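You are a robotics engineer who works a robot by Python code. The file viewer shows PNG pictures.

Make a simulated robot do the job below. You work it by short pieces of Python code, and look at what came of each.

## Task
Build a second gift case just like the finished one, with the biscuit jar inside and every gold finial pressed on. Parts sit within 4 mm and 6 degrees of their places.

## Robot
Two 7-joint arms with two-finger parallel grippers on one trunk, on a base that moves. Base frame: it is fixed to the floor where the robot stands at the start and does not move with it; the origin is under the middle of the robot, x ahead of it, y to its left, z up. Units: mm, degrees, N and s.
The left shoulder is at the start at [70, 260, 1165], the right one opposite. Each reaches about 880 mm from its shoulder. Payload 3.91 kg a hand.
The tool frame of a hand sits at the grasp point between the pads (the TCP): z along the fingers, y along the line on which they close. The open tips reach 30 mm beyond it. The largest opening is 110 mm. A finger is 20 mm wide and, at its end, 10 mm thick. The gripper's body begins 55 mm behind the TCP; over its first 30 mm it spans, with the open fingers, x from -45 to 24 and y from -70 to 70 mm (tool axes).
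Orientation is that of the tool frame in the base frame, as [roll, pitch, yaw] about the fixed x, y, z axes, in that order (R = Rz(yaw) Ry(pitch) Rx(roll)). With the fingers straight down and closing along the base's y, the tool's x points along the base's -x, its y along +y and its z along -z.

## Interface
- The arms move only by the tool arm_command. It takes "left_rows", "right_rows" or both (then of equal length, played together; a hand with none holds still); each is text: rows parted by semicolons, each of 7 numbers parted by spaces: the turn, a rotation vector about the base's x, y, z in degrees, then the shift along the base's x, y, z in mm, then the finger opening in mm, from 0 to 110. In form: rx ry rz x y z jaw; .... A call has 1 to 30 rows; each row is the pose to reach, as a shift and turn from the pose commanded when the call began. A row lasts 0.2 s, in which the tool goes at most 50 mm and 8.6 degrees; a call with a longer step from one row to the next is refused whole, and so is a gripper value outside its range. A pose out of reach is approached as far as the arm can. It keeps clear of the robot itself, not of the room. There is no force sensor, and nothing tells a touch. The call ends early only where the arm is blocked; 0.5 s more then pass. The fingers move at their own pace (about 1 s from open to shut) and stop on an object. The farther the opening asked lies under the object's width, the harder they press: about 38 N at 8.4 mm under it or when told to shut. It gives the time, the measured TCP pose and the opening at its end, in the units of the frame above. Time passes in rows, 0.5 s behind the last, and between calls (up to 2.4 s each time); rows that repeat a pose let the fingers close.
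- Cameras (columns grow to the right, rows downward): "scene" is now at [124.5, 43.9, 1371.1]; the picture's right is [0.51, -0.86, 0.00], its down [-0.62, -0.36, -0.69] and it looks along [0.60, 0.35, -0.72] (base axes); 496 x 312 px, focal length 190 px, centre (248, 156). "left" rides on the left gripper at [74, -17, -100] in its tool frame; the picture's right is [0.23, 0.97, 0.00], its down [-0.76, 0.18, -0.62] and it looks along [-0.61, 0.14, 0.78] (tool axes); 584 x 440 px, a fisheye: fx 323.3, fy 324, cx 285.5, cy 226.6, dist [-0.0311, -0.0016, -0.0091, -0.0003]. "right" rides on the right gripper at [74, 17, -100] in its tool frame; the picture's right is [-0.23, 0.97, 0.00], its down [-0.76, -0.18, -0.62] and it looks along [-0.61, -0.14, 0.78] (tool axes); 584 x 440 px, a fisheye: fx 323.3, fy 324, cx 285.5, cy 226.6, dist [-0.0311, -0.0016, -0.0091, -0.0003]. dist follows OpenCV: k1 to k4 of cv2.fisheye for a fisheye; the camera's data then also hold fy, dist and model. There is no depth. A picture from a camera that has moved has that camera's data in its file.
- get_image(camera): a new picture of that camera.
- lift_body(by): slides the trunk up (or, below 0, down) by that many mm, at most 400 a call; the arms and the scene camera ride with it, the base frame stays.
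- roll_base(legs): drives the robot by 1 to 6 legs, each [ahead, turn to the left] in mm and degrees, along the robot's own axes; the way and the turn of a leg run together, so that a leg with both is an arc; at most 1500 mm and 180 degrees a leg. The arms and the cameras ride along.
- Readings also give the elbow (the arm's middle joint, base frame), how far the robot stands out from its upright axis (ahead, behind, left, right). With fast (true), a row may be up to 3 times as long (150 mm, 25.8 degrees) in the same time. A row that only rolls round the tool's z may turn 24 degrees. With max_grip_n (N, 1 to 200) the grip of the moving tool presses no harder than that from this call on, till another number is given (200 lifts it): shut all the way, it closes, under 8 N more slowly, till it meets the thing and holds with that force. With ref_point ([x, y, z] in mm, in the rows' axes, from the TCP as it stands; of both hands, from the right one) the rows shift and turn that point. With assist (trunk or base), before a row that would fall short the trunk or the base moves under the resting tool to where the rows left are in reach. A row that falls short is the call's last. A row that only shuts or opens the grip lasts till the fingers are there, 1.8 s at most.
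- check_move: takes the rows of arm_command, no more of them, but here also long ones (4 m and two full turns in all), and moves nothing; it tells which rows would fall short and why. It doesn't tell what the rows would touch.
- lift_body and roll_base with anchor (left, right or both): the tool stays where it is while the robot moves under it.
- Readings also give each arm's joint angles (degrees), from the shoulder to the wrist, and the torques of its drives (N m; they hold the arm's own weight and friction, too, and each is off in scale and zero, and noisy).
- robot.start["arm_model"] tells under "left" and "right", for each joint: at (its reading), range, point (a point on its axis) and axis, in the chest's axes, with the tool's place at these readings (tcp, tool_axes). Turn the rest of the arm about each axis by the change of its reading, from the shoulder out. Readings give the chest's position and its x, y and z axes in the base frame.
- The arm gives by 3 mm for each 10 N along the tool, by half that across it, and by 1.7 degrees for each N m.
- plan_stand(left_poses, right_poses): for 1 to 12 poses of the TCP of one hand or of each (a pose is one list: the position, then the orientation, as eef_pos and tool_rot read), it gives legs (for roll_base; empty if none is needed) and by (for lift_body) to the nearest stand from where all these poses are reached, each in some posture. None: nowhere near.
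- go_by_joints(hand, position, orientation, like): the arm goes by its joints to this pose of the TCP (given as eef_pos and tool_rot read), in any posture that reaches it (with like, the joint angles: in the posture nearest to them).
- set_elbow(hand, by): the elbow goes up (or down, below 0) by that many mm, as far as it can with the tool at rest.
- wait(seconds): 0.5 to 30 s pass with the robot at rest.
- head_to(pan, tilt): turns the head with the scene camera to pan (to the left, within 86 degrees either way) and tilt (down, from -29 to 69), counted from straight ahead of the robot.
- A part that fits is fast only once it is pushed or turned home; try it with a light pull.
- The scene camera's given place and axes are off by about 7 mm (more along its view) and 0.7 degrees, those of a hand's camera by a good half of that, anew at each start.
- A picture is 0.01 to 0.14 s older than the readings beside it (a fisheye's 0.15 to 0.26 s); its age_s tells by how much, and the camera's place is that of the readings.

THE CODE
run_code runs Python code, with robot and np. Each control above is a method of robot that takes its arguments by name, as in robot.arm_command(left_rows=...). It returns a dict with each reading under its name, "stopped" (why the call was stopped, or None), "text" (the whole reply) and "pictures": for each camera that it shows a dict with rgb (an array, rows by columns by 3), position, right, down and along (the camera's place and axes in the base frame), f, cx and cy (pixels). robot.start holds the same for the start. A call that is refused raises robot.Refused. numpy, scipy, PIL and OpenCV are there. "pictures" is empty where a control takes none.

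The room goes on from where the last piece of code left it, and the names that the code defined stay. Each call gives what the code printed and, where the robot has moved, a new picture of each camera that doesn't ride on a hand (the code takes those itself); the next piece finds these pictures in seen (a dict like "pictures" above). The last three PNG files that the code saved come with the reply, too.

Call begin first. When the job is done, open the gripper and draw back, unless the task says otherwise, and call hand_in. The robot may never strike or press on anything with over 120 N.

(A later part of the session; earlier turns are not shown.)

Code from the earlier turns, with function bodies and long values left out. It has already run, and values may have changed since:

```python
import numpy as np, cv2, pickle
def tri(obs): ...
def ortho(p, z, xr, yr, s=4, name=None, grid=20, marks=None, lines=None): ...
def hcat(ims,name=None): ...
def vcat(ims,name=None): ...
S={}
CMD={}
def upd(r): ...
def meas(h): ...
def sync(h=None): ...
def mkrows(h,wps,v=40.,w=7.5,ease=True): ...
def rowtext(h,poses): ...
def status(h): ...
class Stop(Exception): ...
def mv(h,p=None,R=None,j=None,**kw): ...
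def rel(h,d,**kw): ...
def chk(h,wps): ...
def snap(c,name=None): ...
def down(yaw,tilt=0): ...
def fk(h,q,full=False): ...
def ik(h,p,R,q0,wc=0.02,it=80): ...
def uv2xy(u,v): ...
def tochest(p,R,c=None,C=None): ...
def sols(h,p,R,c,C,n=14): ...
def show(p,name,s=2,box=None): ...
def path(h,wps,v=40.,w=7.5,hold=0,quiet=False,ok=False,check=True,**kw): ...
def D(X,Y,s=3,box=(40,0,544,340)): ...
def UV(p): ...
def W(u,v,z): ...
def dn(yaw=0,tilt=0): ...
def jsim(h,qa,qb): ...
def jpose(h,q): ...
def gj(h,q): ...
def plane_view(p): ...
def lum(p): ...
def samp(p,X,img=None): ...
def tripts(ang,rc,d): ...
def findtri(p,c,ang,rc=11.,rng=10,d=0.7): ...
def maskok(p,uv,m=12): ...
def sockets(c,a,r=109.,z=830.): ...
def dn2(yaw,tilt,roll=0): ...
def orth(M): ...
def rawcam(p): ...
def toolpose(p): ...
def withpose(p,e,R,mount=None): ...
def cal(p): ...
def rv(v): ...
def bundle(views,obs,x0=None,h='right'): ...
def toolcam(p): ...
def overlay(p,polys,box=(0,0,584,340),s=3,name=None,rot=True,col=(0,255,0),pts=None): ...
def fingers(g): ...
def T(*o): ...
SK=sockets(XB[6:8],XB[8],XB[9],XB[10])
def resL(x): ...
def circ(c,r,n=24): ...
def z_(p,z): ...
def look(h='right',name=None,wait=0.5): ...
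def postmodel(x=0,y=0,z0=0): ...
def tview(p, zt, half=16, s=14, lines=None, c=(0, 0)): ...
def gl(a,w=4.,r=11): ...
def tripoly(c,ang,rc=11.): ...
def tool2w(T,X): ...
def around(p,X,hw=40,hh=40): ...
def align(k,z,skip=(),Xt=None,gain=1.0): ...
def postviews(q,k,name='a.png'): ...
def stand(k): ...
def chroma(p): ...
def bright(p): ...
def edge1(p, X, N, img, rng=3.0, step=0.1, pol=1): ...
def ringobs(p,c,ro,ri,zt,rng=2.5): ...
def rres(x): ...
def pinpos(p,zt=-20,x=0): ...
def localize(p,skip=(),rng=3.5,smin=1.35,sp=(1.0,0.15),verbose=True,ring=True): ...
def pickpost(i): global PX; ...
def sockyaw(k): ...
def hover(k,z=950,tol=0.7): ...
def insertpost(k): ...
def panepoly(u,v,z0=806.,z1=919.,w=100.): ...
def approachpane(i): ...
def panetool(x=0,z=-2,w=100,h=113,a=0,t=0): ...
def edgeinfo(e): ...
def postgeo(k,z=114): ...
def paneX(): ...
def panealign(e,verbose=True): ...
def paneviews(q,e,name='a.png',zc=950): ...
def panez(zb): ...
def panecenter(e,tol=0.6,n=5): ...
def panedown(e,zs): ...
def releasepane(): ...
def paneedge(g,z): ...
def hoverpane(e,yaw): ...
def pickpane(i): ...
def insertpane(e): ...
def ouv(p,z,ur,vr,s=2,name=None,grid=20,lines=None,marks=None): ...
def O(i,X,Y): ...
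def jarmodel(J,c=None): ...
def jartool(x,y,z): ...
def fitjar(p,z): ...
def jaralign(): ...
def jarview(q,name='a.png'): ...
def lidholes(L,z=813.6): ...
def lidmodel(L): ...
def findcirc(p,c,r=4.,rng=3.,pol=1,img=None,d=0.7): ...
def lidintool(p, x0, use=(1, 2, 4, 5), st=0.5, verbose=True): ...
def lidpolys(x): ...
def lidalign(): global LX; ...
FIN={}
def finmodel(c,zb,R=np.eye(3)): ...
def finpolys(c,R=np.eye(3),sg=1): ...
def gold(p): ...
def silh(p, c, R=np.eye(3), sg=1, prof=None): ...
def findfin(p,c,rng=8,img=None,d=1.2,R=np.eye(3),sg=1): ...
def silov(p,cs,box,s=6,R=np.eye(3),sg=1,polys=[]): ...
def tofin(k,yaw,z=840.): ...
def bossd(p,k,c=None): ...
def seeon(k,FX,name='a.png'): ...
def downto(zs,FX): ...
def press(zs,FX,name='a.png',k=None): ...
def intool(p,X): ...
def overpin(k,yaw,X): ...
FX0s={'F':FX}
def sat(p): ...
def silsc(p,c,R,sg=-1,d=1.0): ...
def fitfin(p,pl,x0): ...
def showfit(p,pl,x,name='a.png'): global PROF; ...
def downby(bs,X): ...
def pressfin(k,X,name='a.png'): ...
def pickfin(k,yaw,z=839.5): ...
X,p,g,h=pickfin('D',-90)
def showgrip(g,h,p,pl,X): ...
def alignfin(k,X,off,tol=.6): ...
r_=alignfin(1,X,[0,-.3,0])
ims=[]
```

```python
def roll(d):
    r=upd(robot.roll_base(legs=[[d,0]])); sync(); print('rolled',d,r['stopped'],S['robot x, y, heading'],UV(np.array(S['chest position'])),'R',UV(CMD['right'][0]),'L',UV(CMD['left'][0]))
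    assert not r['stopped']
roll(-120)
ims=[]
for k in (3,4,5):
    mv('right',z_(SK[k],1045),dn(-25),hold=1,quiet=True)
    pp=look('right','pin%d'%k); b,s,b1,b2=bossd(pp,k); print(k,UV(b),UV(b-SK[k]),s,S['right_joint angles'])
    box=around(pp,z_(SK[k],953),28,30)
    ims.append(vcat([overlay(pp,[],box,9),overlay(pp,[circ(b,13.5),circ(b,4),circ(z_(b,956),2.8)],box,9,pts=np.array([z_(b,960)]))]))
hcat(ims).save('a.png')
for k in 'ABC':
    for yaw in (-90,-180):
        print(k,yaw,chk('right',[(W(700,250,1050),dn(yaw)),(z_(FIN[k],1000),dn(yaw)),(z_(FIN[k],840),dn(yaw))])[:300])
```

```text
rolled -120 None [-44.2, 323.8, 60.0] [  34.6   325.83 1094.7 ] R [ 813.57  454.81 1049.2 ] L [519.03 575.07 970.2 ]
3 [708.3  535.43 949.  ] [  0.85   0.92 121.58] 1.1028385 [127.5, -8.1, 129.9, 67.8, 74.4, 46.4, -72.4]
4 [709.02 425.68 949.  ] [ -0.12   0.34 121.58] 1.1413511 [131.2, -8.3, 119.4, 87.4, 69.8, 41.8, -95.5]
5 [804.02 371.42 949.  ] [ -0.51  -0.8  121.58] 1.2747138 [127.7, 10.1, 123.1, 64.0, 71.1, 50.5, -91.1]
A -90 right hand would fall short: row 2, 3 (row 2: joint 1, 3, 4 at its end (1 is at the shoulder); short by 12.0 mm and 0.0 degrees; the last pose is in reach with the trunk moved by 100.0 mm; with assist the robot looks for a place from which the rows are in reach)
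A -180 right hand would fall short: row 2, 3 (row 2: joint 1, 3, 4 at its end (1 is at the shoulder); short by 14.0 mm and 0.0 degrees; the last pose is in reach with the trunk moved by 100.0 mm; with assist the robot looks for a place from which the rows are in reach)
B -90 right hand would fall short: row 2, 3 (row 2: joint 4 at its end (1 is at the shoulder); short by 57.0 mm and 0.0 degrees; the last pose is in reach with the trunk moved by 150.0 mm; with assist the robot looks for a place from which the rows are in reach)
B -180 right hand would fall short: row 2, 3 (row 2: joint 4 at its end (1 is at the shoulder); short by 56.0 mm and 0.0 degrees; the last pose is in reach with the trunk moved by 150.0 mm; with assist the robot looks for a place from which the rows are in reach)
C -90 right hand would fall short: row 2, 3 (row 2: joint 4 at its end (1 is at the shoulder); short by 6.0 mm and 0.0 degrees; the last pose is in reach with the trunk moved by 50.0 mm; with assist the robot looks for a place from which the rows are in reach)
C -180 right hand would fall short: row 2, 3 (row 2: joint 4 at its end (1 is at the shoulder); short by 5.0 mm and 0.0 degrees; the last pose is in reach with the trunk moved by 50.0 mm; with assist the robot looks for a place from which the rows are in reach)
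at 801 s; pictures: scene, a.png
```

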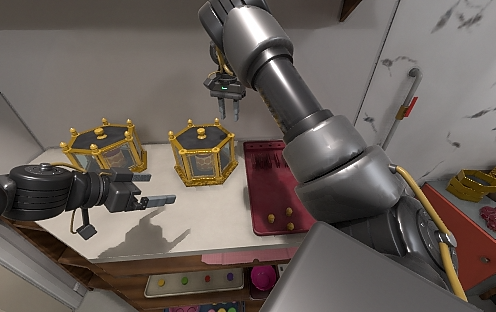

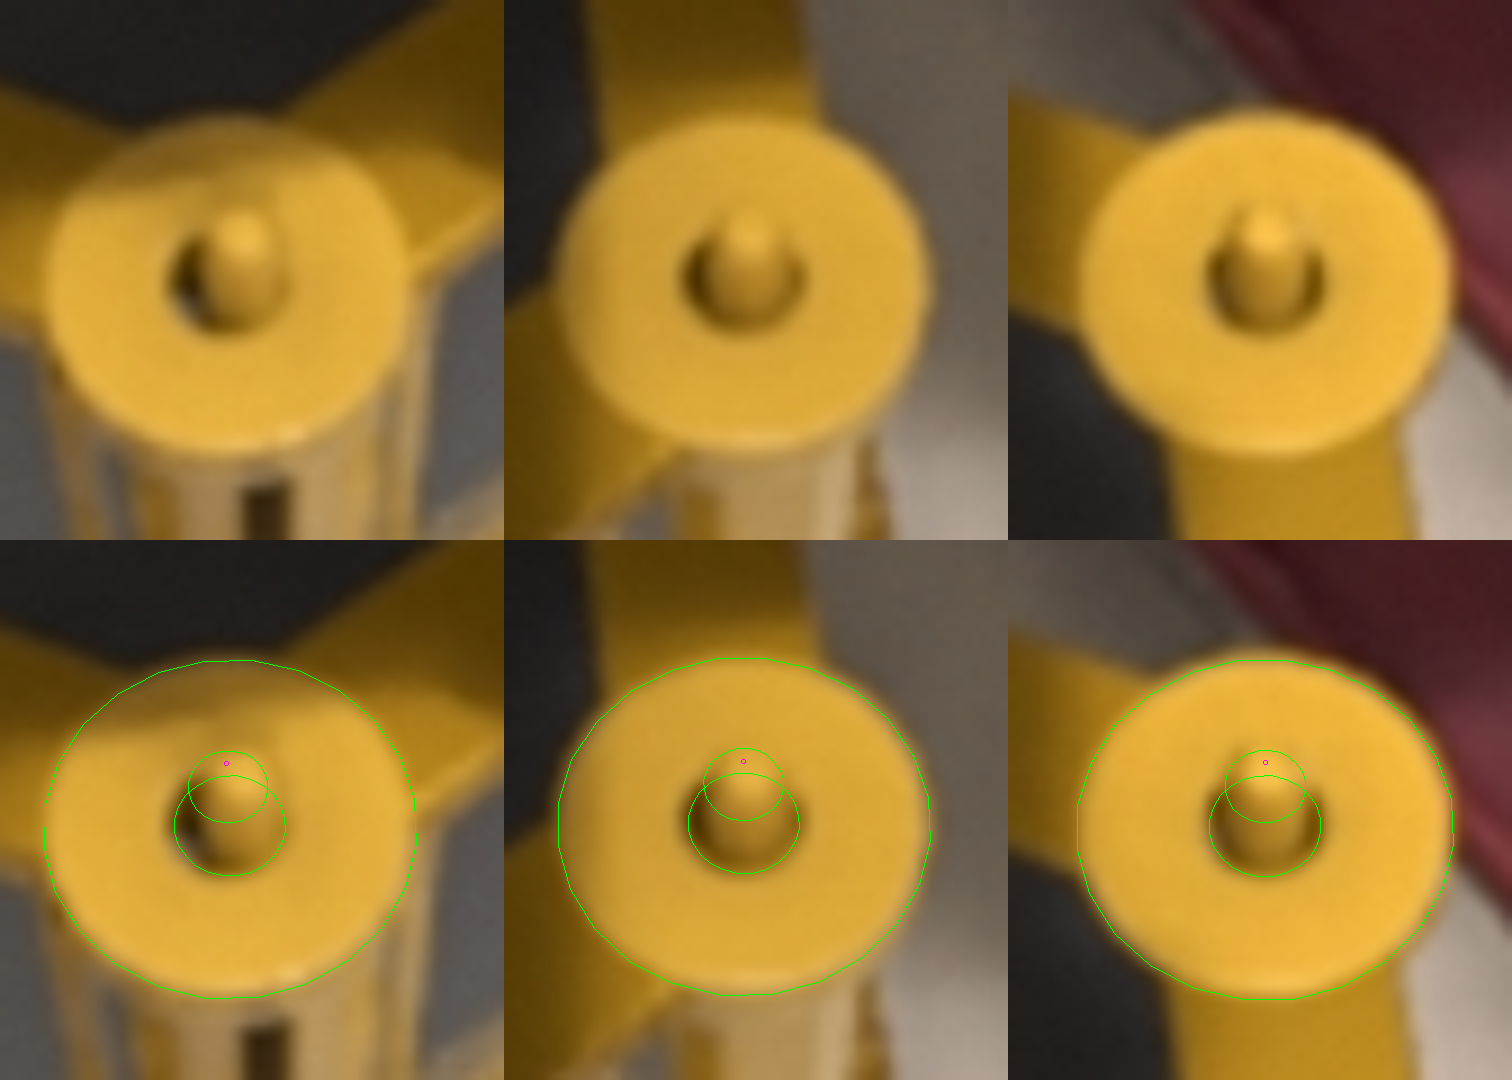

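```python
mv('right',W(730,330,1045),dn(-60),quiet=True)
roll(-120)
for k in 'ABC':
    for yaw in (-90,-135,-180,-225):
        print(k,yaw,chk('right',[(W(600,230,1030),dn(yaw)),(z_(FIN[k],900),dn(yaw)),(z_(FIN[k],840),dn(yaw))])[:200])
path('right',[(W(580,220,1020),dn(-135),38),(W(520,220,930),dn(-135),38)],hold=1)
p=look('right'); cs=[]
for k in 'ABC':
    c,s=findfin(p,FIN[k]); print(k,UV(c),UV(c-FIN[k]),round(s,2)); cs.append(c)
silov(p,cs,(92,0,492,330),3).save('a.png')
```

```text
rolled -120 None [-107.2, 224.0, 59.7] [ -48.22  240.28 1094.3 ] R [ 645.9   244.62 1044.3 ] L [434.6  488.07 971.1 ]
A -90 every row is in reach
A -135 every row is in reach
A -180 every row is in reach
A -225 every row is in reach
B -90 every row is in reach
B -135 every row is in reach
B -180 every row is in reach
B -225 every row is in reach
C -90 every row is in reach
C -135 every row is in reach
C -180 every row is in reach
C -225 every row is in reach
right t=808 pos [450.1 339.3 930.7] err [-0.34 -1.14  0.7 ] rerr [0.05 0.09 0.15] gap 38.3 q [131.3  -9.9 120.4 130.1  48.   18.4 -25.4]
A [512.49 260.86 806.  ] [-0.17 -0.27  0.  ] 0.5
B [477.44 210.16 806.  ] [ 0.82 -1.65  0.  ] 0.4
C [531.26 200.76 806.  ] [-0.46 -1.02  0.  ] 0.48
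at 808 s; pictures: scene, a.png
```

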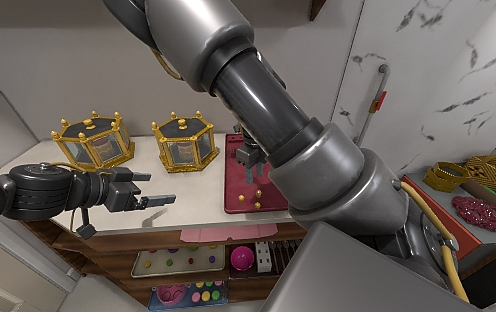

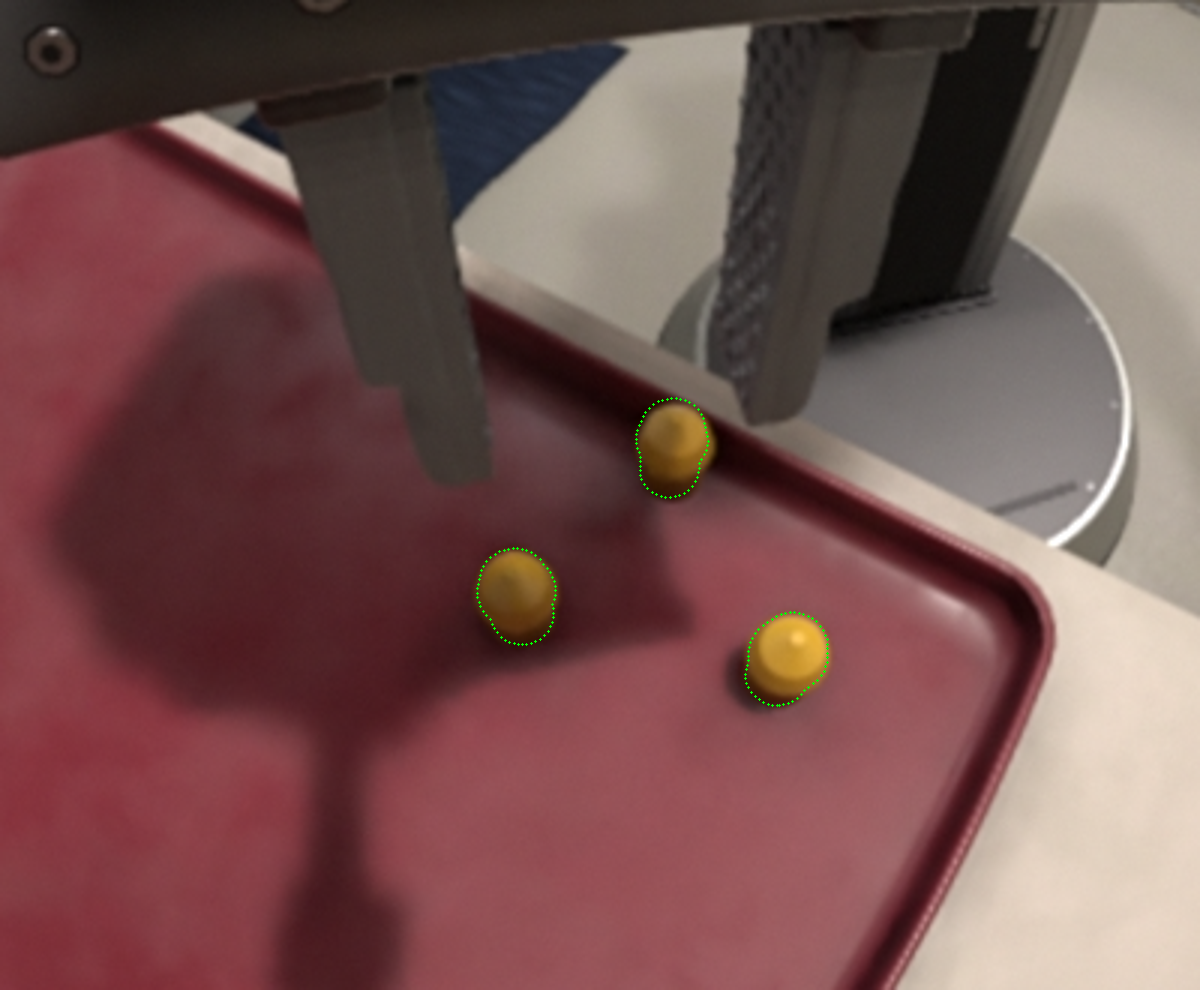

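```python
for k,c in zip('ABC',cs): FIN[k]=c
def bring(f,yaw,k):
    X,p,g,h=pickfin(f,yaw); FX0s[f]=X
    mv('right',W(630,300,1050),dn(-60),v=30,quiet=True)
    roll(120)
    path('right',[(z_(SK[k],1050),dn(-25),None),(z_(SK[k],1030),dn(-25),None,15)],hold=1,quiet=True)
    p=look('right'); pl=look('left',wait=0); showgrip(g,h,p,pl,X); print(g['gap'],h['gap'],p['gap']); return X,p,pl
X,p,pl=bring('A',-135,5)
```

```text
above [513.61 262.02 806.  ] 0.49 d [  2.49   1.53 -80.03]
  low [513.75 260.96 806.  ] 0.43 d(tool) [0.27 0.11 1.81]
  low [513.51 262.05 806.  ] 0.44 d(tool) [-0.01  0.1   1.17]
  low [514.09 261.49 806.  ] 0.42 d(tool) [-0.26 -0.02  0.08]
  X0 [-0.24  0.03 33.58] X1 [-0.58 -0.15 33.19] gap 16.4
rolled 120 None [-46.9, 326.5, 59.7] [  36.45  326.19 1093.8 ] R [ 713.51  385.16 1051.2 ] L [519.49 574.02 970.8 ]
16.4 16.4 16.4
at 827 s; pictures: scene, a.png
```

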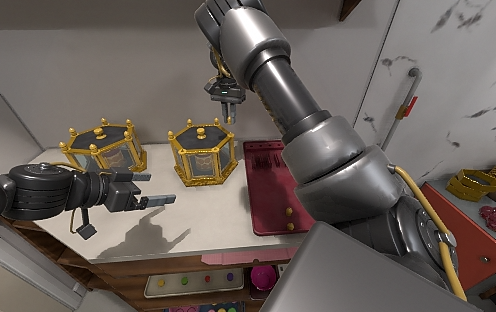

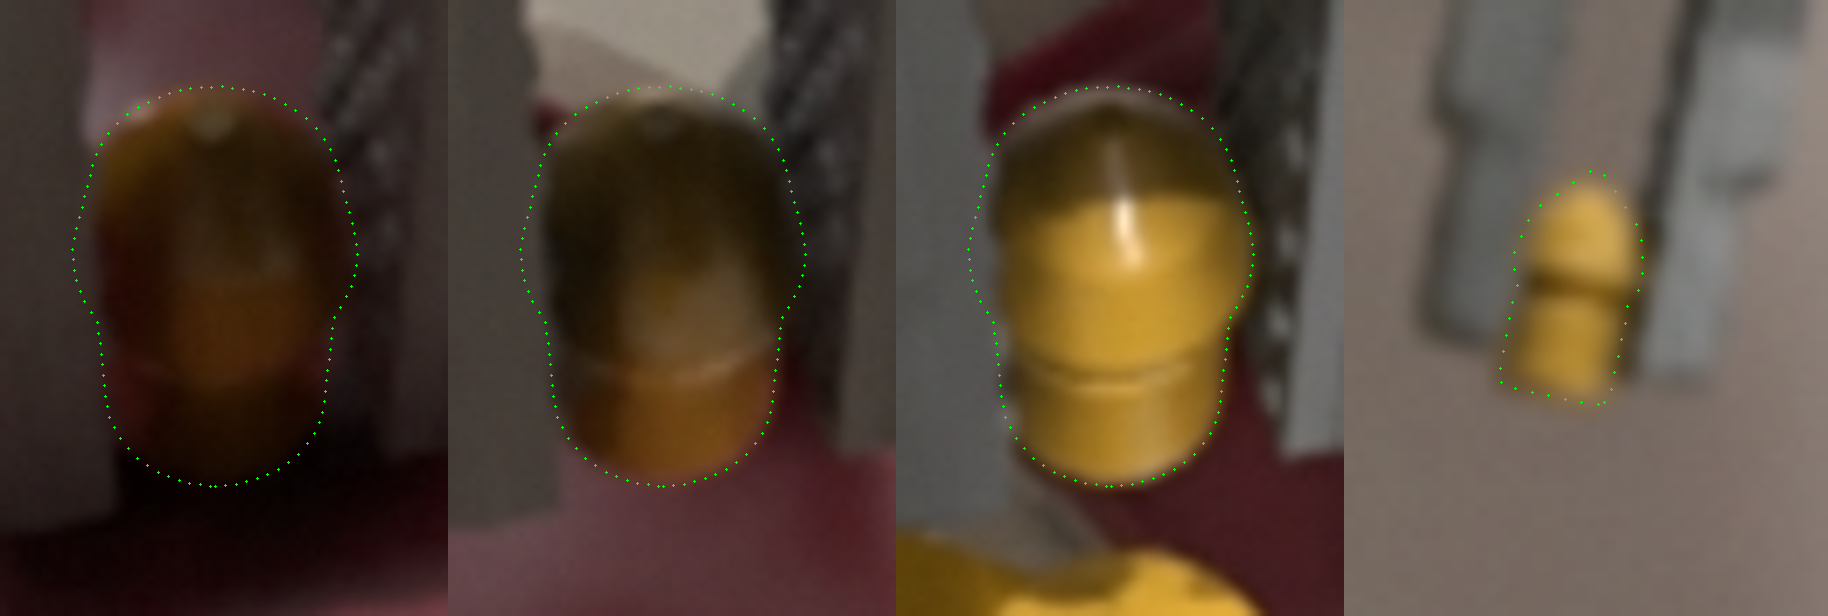

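```python
r_=alignfin(5,X,[0,0.1,0]); print(r_)
if r_<.9: ok=downby([958,955,952,949],X); p,d=seeon(5,X)
```

```text
bottom [805.83 371.38 976.78] boss [ 0.02 -0.73] 1.31 d(tool) [ 1.24 -0.4  27.78] [ 1.44 -0.44 27.78] gap 16.4
  bottom [804.87 372.36 962.4 ] boss [ 0.15 -0.24] 1.33 d(tool) [ 0.04 -0.41 13.4 ] [ 0.04 -0.41 13.4 ] gap 16.4
0.3290956146757365
  cmd bottom 958.0 is 957.2 lag -0.8 xy [0.03 0.88] gap 16.4 rerr [-0.12 -0.08  0.15]
  cmd bottom 955.0 is 954.9 lag -0.1 xy [0.93 0.75] gap 16.4 rerr [-0.12 -0.08  0.15]
  cmd bottom 952.0 is 952.0 lag 0.0 xy [-0.56 -1.04] gap 16.4 rerr [-0.14 -0.18  0.15]
  cmd bottom 949.0 is 949.8 lag 0.8 xy [-0.65  0.63] gap 16.4 rerr [-0.31 -0.04  0.05]
  bottom [803.47 372.6  949.2 ] boss [2.82 2.59] 0.65 d(tool) [-2.59  3.65  0.19] [2.09 3.06 0.19] gap 16.4
at 834 s; pictures: scene, a.png
```

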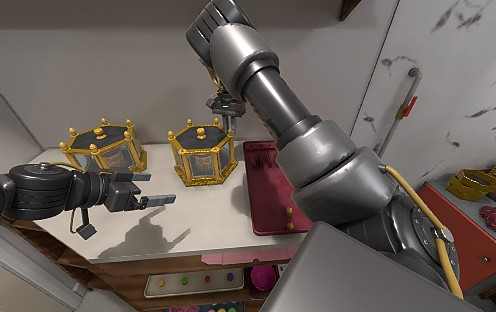

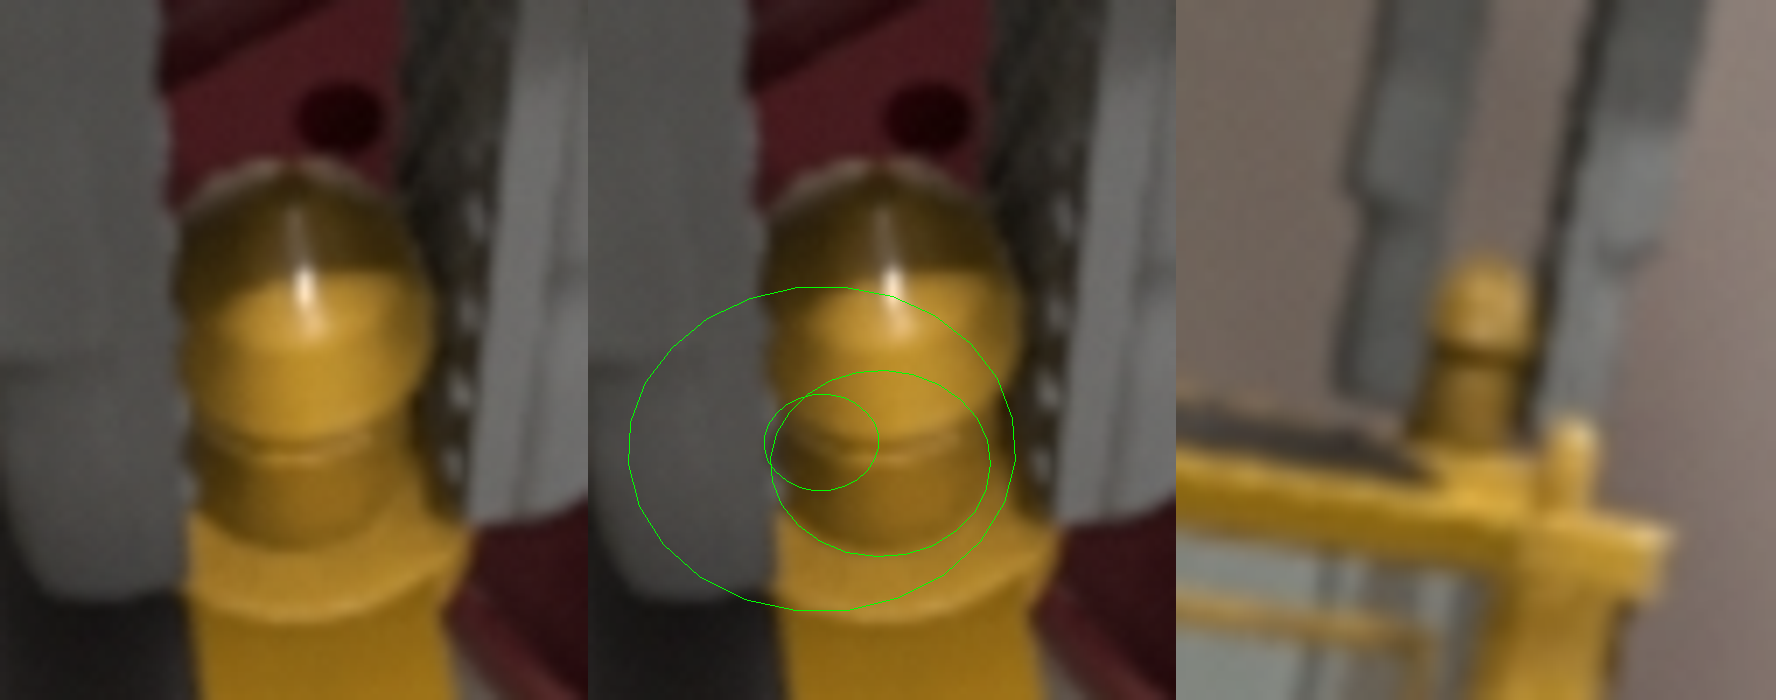

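```python
a,al,b,bl=pressfin(5,X)
```

```text
cmd bottom 946.0 is 949.8 lag 3.8 xy [-1.06  0.64] gap 16.4 rerr [-0.17 -0.37  0.05]
  cmd bottom 943.0 is 949.8 lag 6.8 xy [-1.14  0.76] gap 16.4 rerr [-0.15 -0.28  0.15]
  cmd bottom 940.5 is 949.5 lag 9.0 xy [-1.02  0.  ] gap 16.4 rerr [-0.11 -0.59  0.15]
  cmd bottom 949.5 is 949.6 lag 0.1 xy [ 0.92 -0.48] gap 16.4 rerr [-0.31 -0.04  0.05]
  cmd bottom 954.0 is 953.7 lag -0.3 xy [ 2.04 -0.56] gap 16.4 rerr [-0.31 -0.04  0.25]
  cmd bottom 942.5 is 949.6 lag 7.1 xy [-0.17  0.1 ] gap 16.4 rerr [-0.11 -0.59  0.15]
  cmd bottom 949.5 is 950.1 lag 0.6 xy [0.3  1.12] gap 16.4 rerr [-0.04 -0.2   0.15]
at 841 s; pictures: scene, a.png
```

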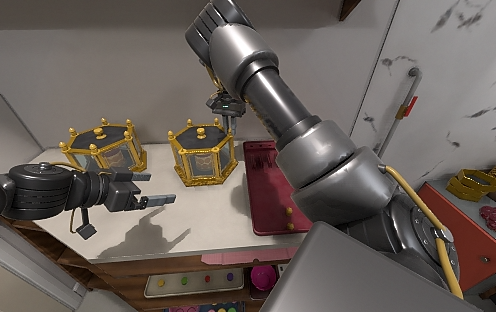

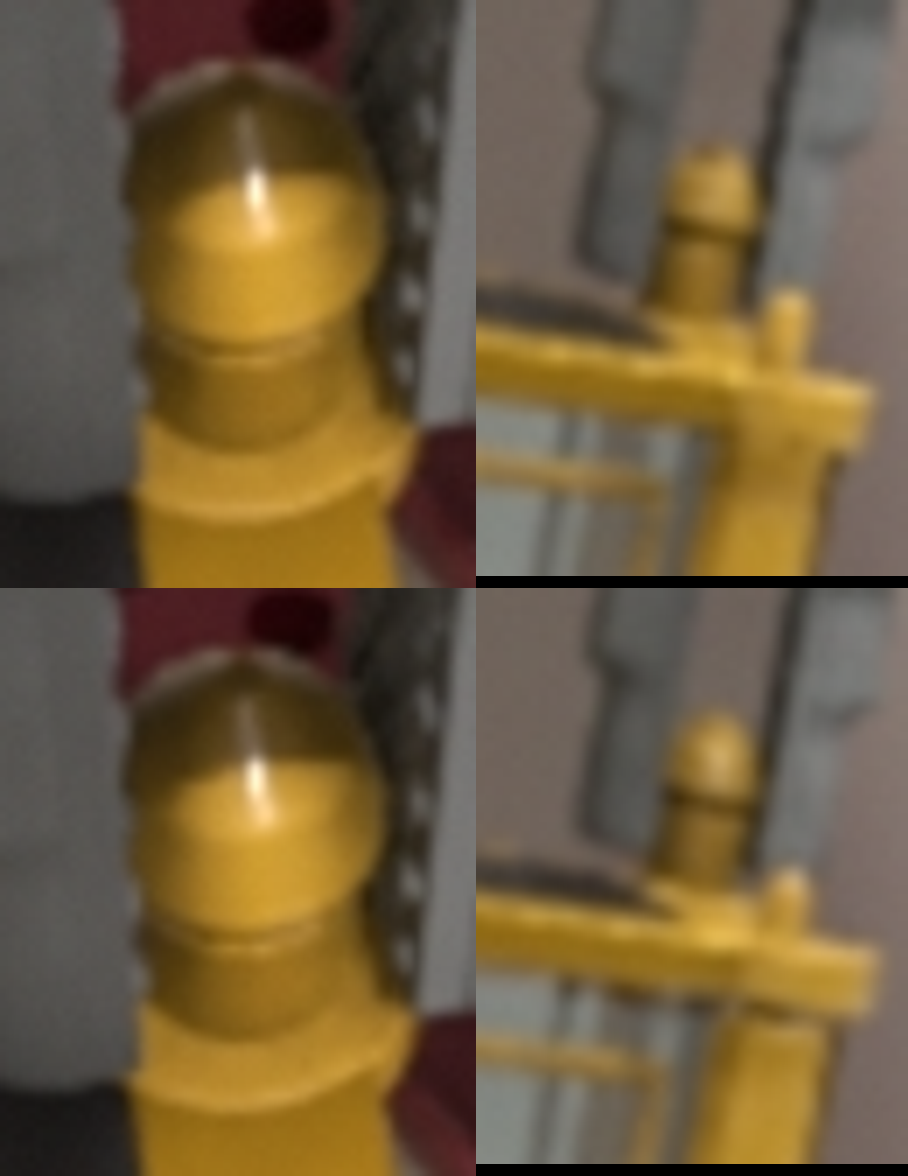

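```python
def leave():
    mv('right',None,None,j=40,hold=1,quiet=True)
    rel('right',[0,0,30],v=10,quiet=True); mv('right',z_(CMD['right'][0],1050),quiet=True)
    mv('right',W(720,330,1050),dn(-60),quiet=True); roll(-120)
leave()
path('right',[(W(580,220,1020),dn(-135),38),(W(530,210,930),dn(-135),38)],hold=1,quiet=True)
p=look('right'); c,s=findfin(p,FIN['C']); print(UV(c),s); FIN['C']=c
X,p,pl=bring('C',-170,4)
```

```text
rolled -120 None [-101.3, 227.9, 59.7] [ -47.54  242.17 1095.2 ] R [ 636.35  246.41 1051.8 ] L [436.37 488.96 970.5 ]
[531.38 200.42 806.  ] 0.48154816
  above [531.6  200.47 806.  ] 0.47 d [ -1.78  -1.09 -78.04]
  low [532.01 200.05 806.  ] 0.45 d(tool) [-0.19 -0.34  1.1 ]
  low [531.96 199.86 806.  ] 0.45 d(tool) [ 0.39 -0.12  0.71]
  X0 [ 0.51 -0.02 34.2 ] X1 [ 0.08 -0.01 33.86] gap 16.9
rolled 120 None [-43.6, 330.7, 59.8] [  37.15  328.59 1094.4 ] R [ 715.64  383.39 1049.5 ] L [520.16 573.03 970.2 ]
16.9 16.9 16.9
at 872 s; pictures: scene, a.png
```

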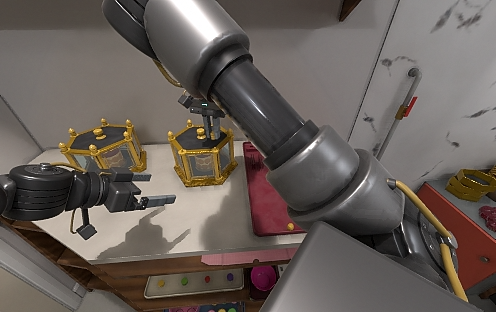

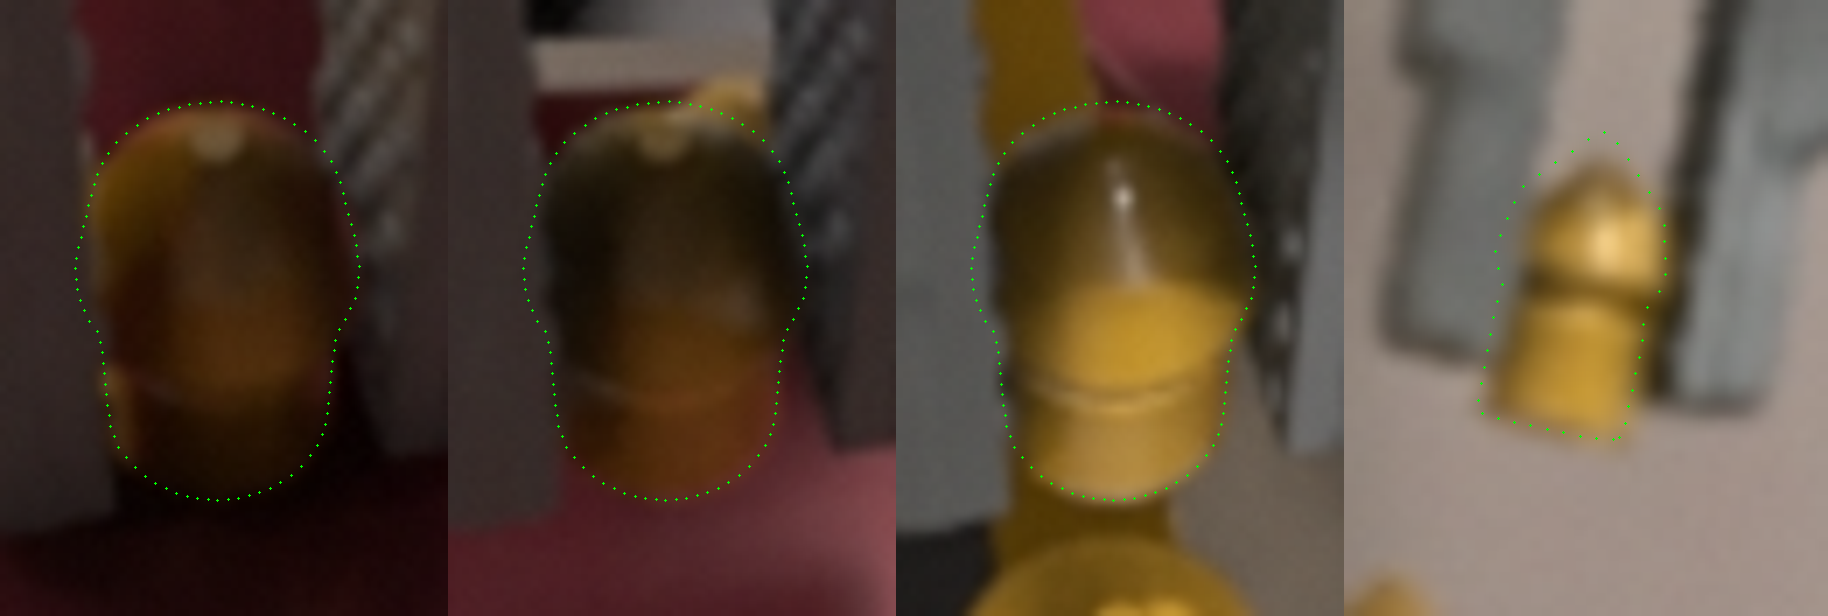

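```python
b,s,b1,b2=bossd(p,4); box=around(p,z_(SK[4],953),28,30)
hcat([overlay(p,[],box,9),overlay(p,[circ(b,13.5),circ(b,4),circ(z_(b,956),2.8)],box,9,pts=np.array([z_(b,960)]))]).save('b.png')
r_=alignfin(4,X,[-.3,-0.3,0]); print(r_)
if r_<.9: ok=downby([958,955,952,949],X); p,d=seeon(4,X)
```

```text
bottom [708.71 426.37 977.08] boss [-0.31  0.8 ] 1.12 d(tool) [-0.12 -0.1  28.08] [ 0.1  -0.04 28.08] gap 16.9
  bottom [708.31 425.66 962.58] boss [-1.26 -0.09] 1.03 d(tool) [ 0.27 -0.54 13.58] [ 0.27 -0.54 13.58] gap 16.9
  bottom [709.5  425.6  961.96] boss [-0.34  0.7 ] 1.11 d(tool) [ 0.87  0.14 12.96] [ 0.87  0.14 12.96] gap 16.9
0.5477956383404071
  cmd bottom 958.0 is 957.2 lag -0.8 xy [-0.1   0.24] gap 16.9 rerr [-0.14 -0.18 -0.05]
  cmd bottom 955.0 is 955.1 lag 0.1 xy [1.23 1.04] gap 16.9 rerr [-0.14 -0.18 -0.05]
  cmd bottom 952.0 is 953.0 lag 1.0 xy [-0.51  0.66] gap 16.9 rerr [-0.14 -0.18 -0.05]
  cmd bottom 949.0 is 949.5 lag 0.5 xy [0.85 1.96] gap 16.9 rerr [-0.23 -0.16 -0.05]
  bottom [709.35 425.94 949.63] boss [-1.5   3.88] 0.58 d(tool) [2.93 2.25 0.61] [-2.84  3.46  0.62] gap 16.9
at 879 s; pictures: scene, b.png, a.png
```

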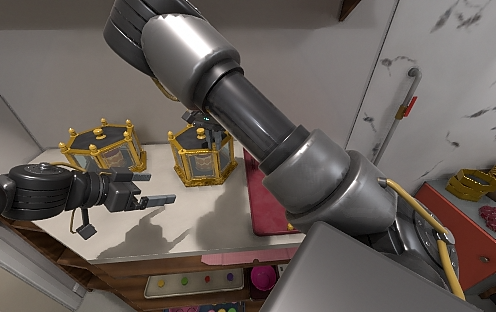

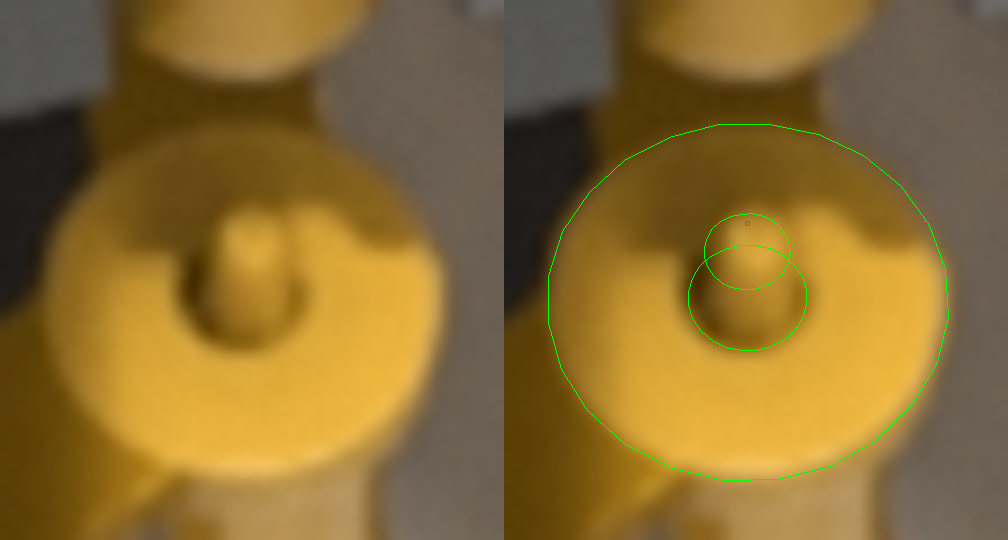

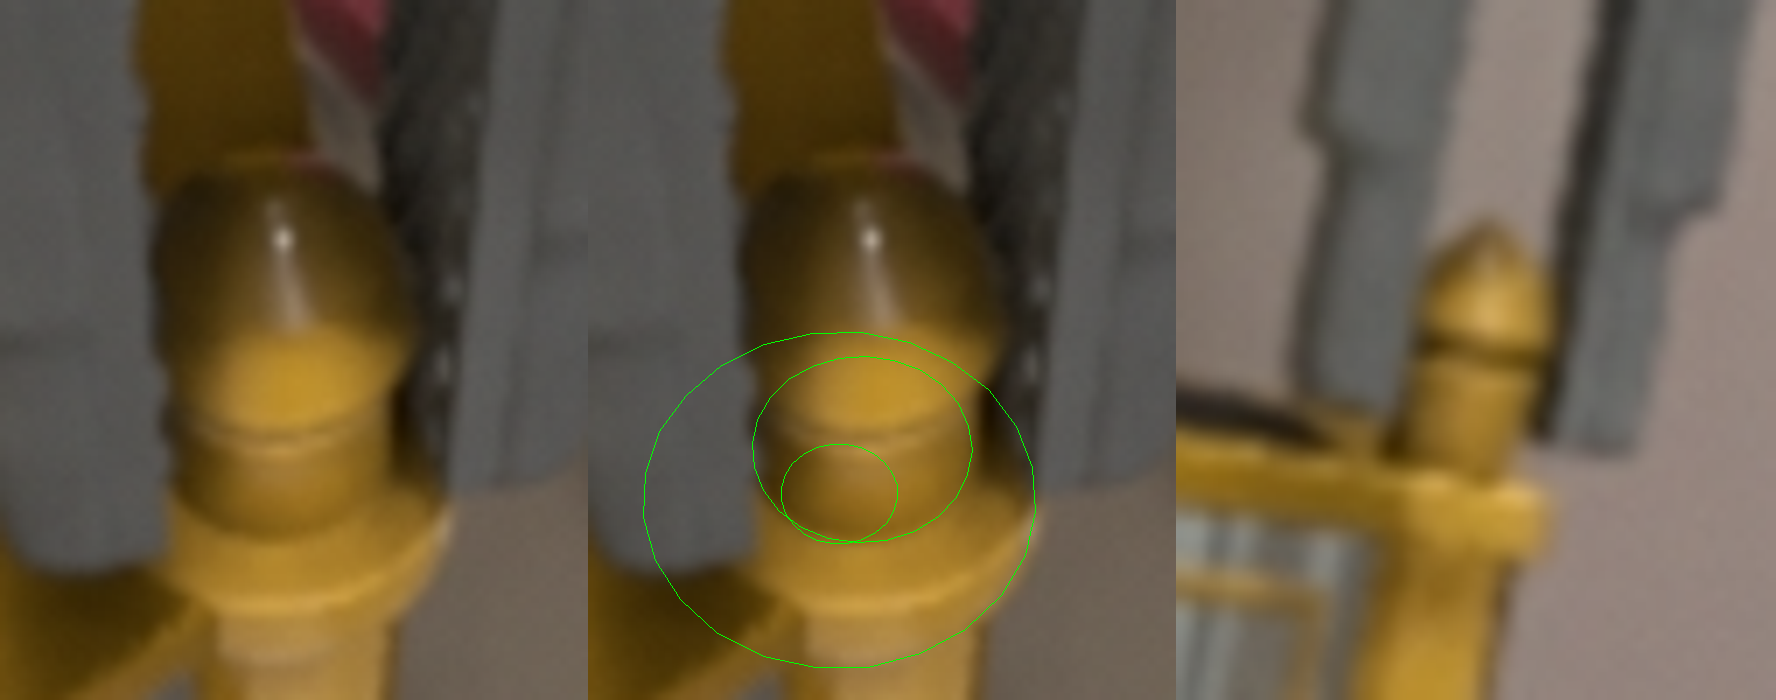

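```python
a,al,b,bl=pressfin(4,X)
```

```text
cmd bottom 946.0 is 949.5 lag 3.5 xy [0.48 1.74] gap 16.9 rerr [-0.14 -0.18 -0.05]
  cmd bottom 943.0 is 949.5 lag 6.5 xy [0.43 1.55] gap 16.9 rerr [-0.17 -0.37  0.05]
  cmd bottom 940.5 is 948.9 lag 8.4 xy [-0.42  0.63] gap 16.9 rerr [-0.19 -0.47 -0.05]
  cmd bottom 948.9 is 949.9 lag 1.0 xy [-0.17  1.6 ] gap 16.9 rerr [-0.12 -0.08  0.05]
  cmd bottom 953.4 is 951.8 lag -1.6 xy [1.79 0.8 ] gap 16.9 rerr [-0.12 -0.08 -0.05]
  cmd bottom 941.9 is 949.9 lag 8.0 xy [ 0.31 -0.17] gap 16.9 rerr [ 0.   -0.51 -0.05]
  cmd bottom 948.9 is 950.0 lag 1.1 xy [ 0.84 -0.1 ] gap 16.9 rerr [-0.04 -0.2  -0.05]
at 886 s; pictures: scene, a.png
```

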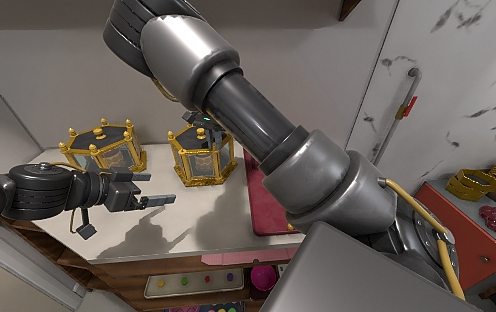

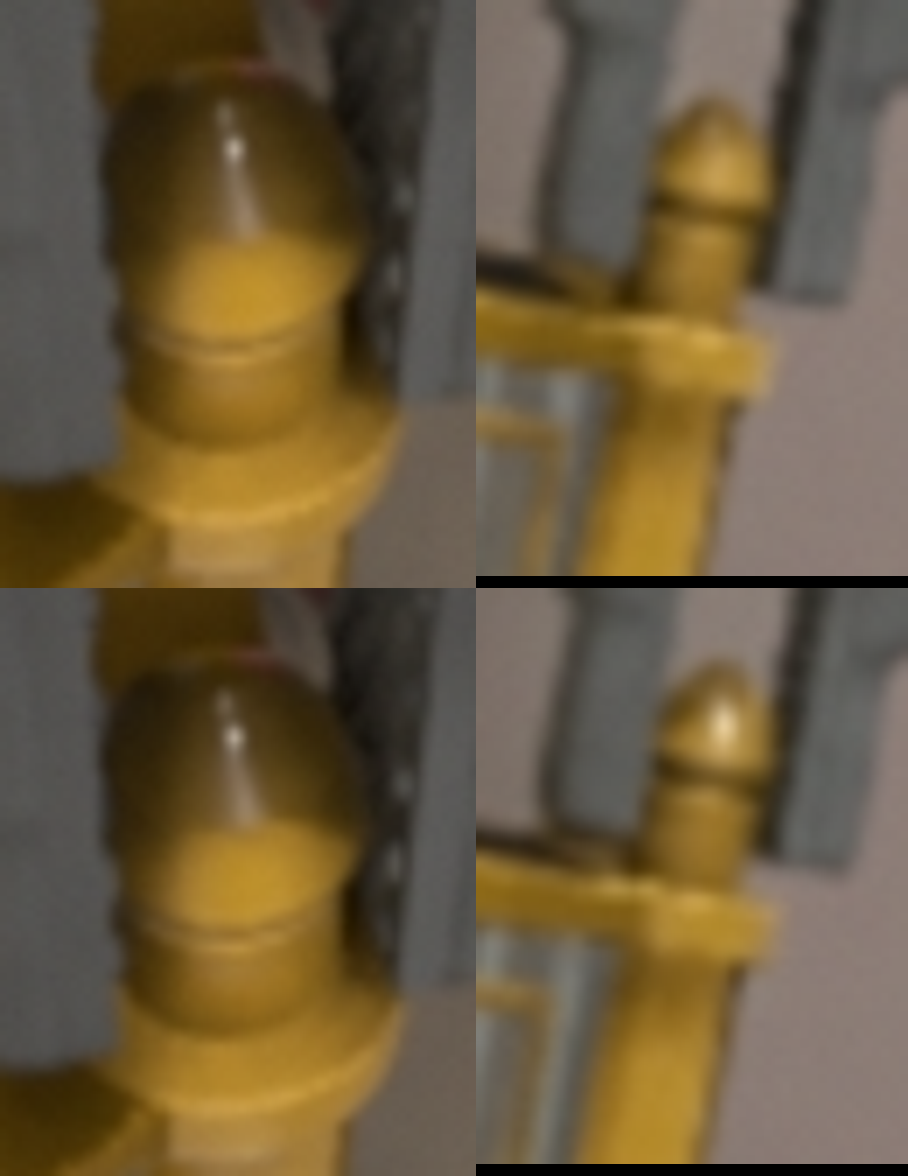

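```python
leave()
path('right',[(W(580,220,1020),dn(-135),38),(z_(FIN['B'],900),dn(-180),38)],hold=1,quiet=True)
p=look('right'); c,s=findfin(p,FIN['B']); print(UV(c),s); FIN['B']=c
fing=[np.array([W(UV(c)[0]+a,UV(c)[1]+sg*b_,809) for a,b_ in ((-10,19),(10,19),(10,29),(-10,29),(-10,19))]) for sg in(1,-1)]
silov(p,[c],around(p,c+[0,0,15],90,70),6,polys=fing+[np.array([W(u,150,822),W(u,270,822)]) for u in (450,460)]).save('a.png')
```

```text
rolled -120 None [-104.6, 225.2, 59.7] [ -45.91  243.72 1094.9 ] R [ 636.74  247.97 1049.5 ] L [437.59 490.1  968.5 ]
[478.12 209.58 806.  ] 0.3999066
at 898 s; pictures: scene, a.png
```

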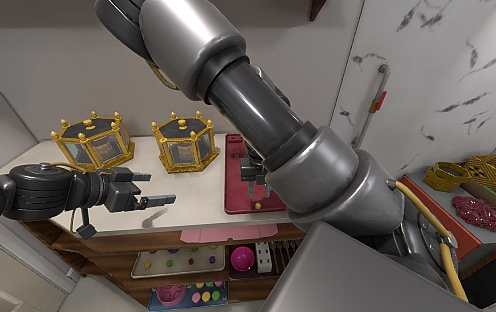

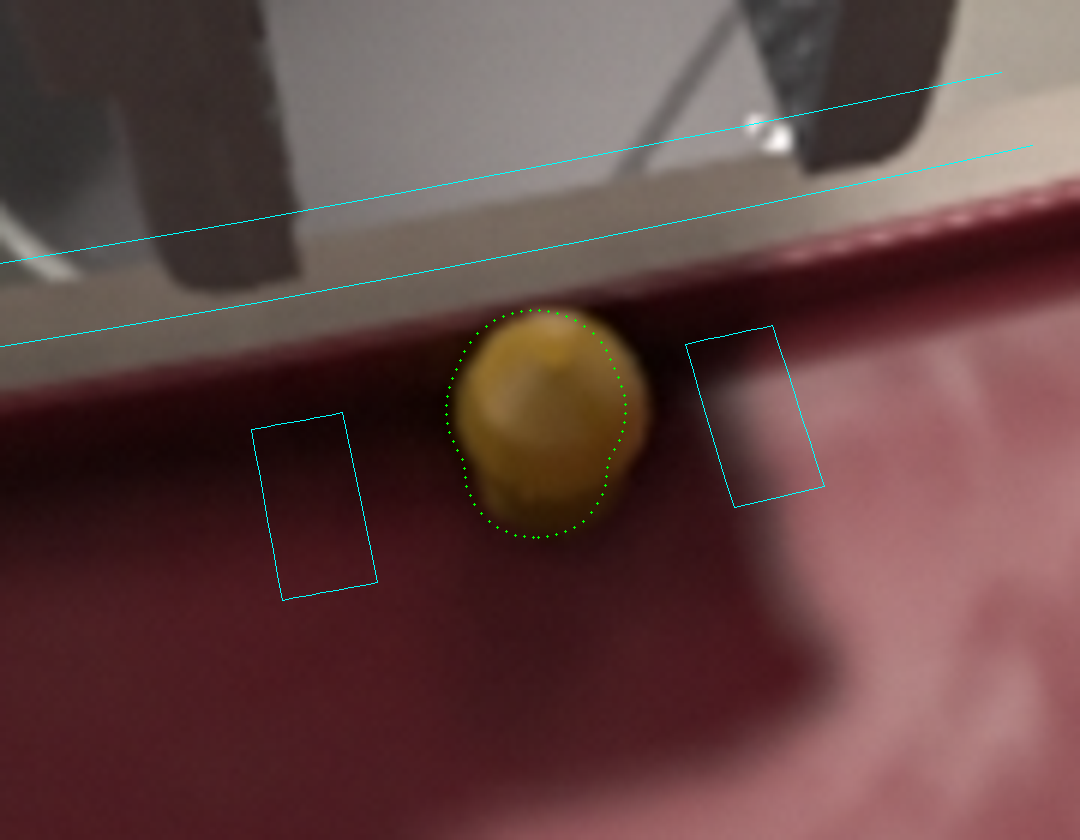

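```python
pB=[p]
for yaw,pos in ((-90,W(480,235,885)),(-260,W(485,190,885))):
    mv('right',z_(pos,900),dn(yaw),quiet=True); mv('right',pos,hold=1,quiet=True); pB.append(look('right'))
ims=[]
for q in pB:
    c,s=findfin(q,FIN['B'],rng=5); print(UV(c),s)
    box=around(q,c+[0,0,15],50,50)
    ims.append(vcat([overlay(q,[],box,6),silov(q,[c],box,6,polys=[np.array([W(u,150,z),W(u,270,z)]) for u,z in ((465,806),(465,816))])]))
hcat(ims).save('a.png')
```

```text
[478.12 209.58 806.  ] 0.39887315
[476.45 210.31 806.  ] 0.40848655
[477.23 210.94 806.  ] 0.39785096
at 909 s; pictures: scene, a.png
```

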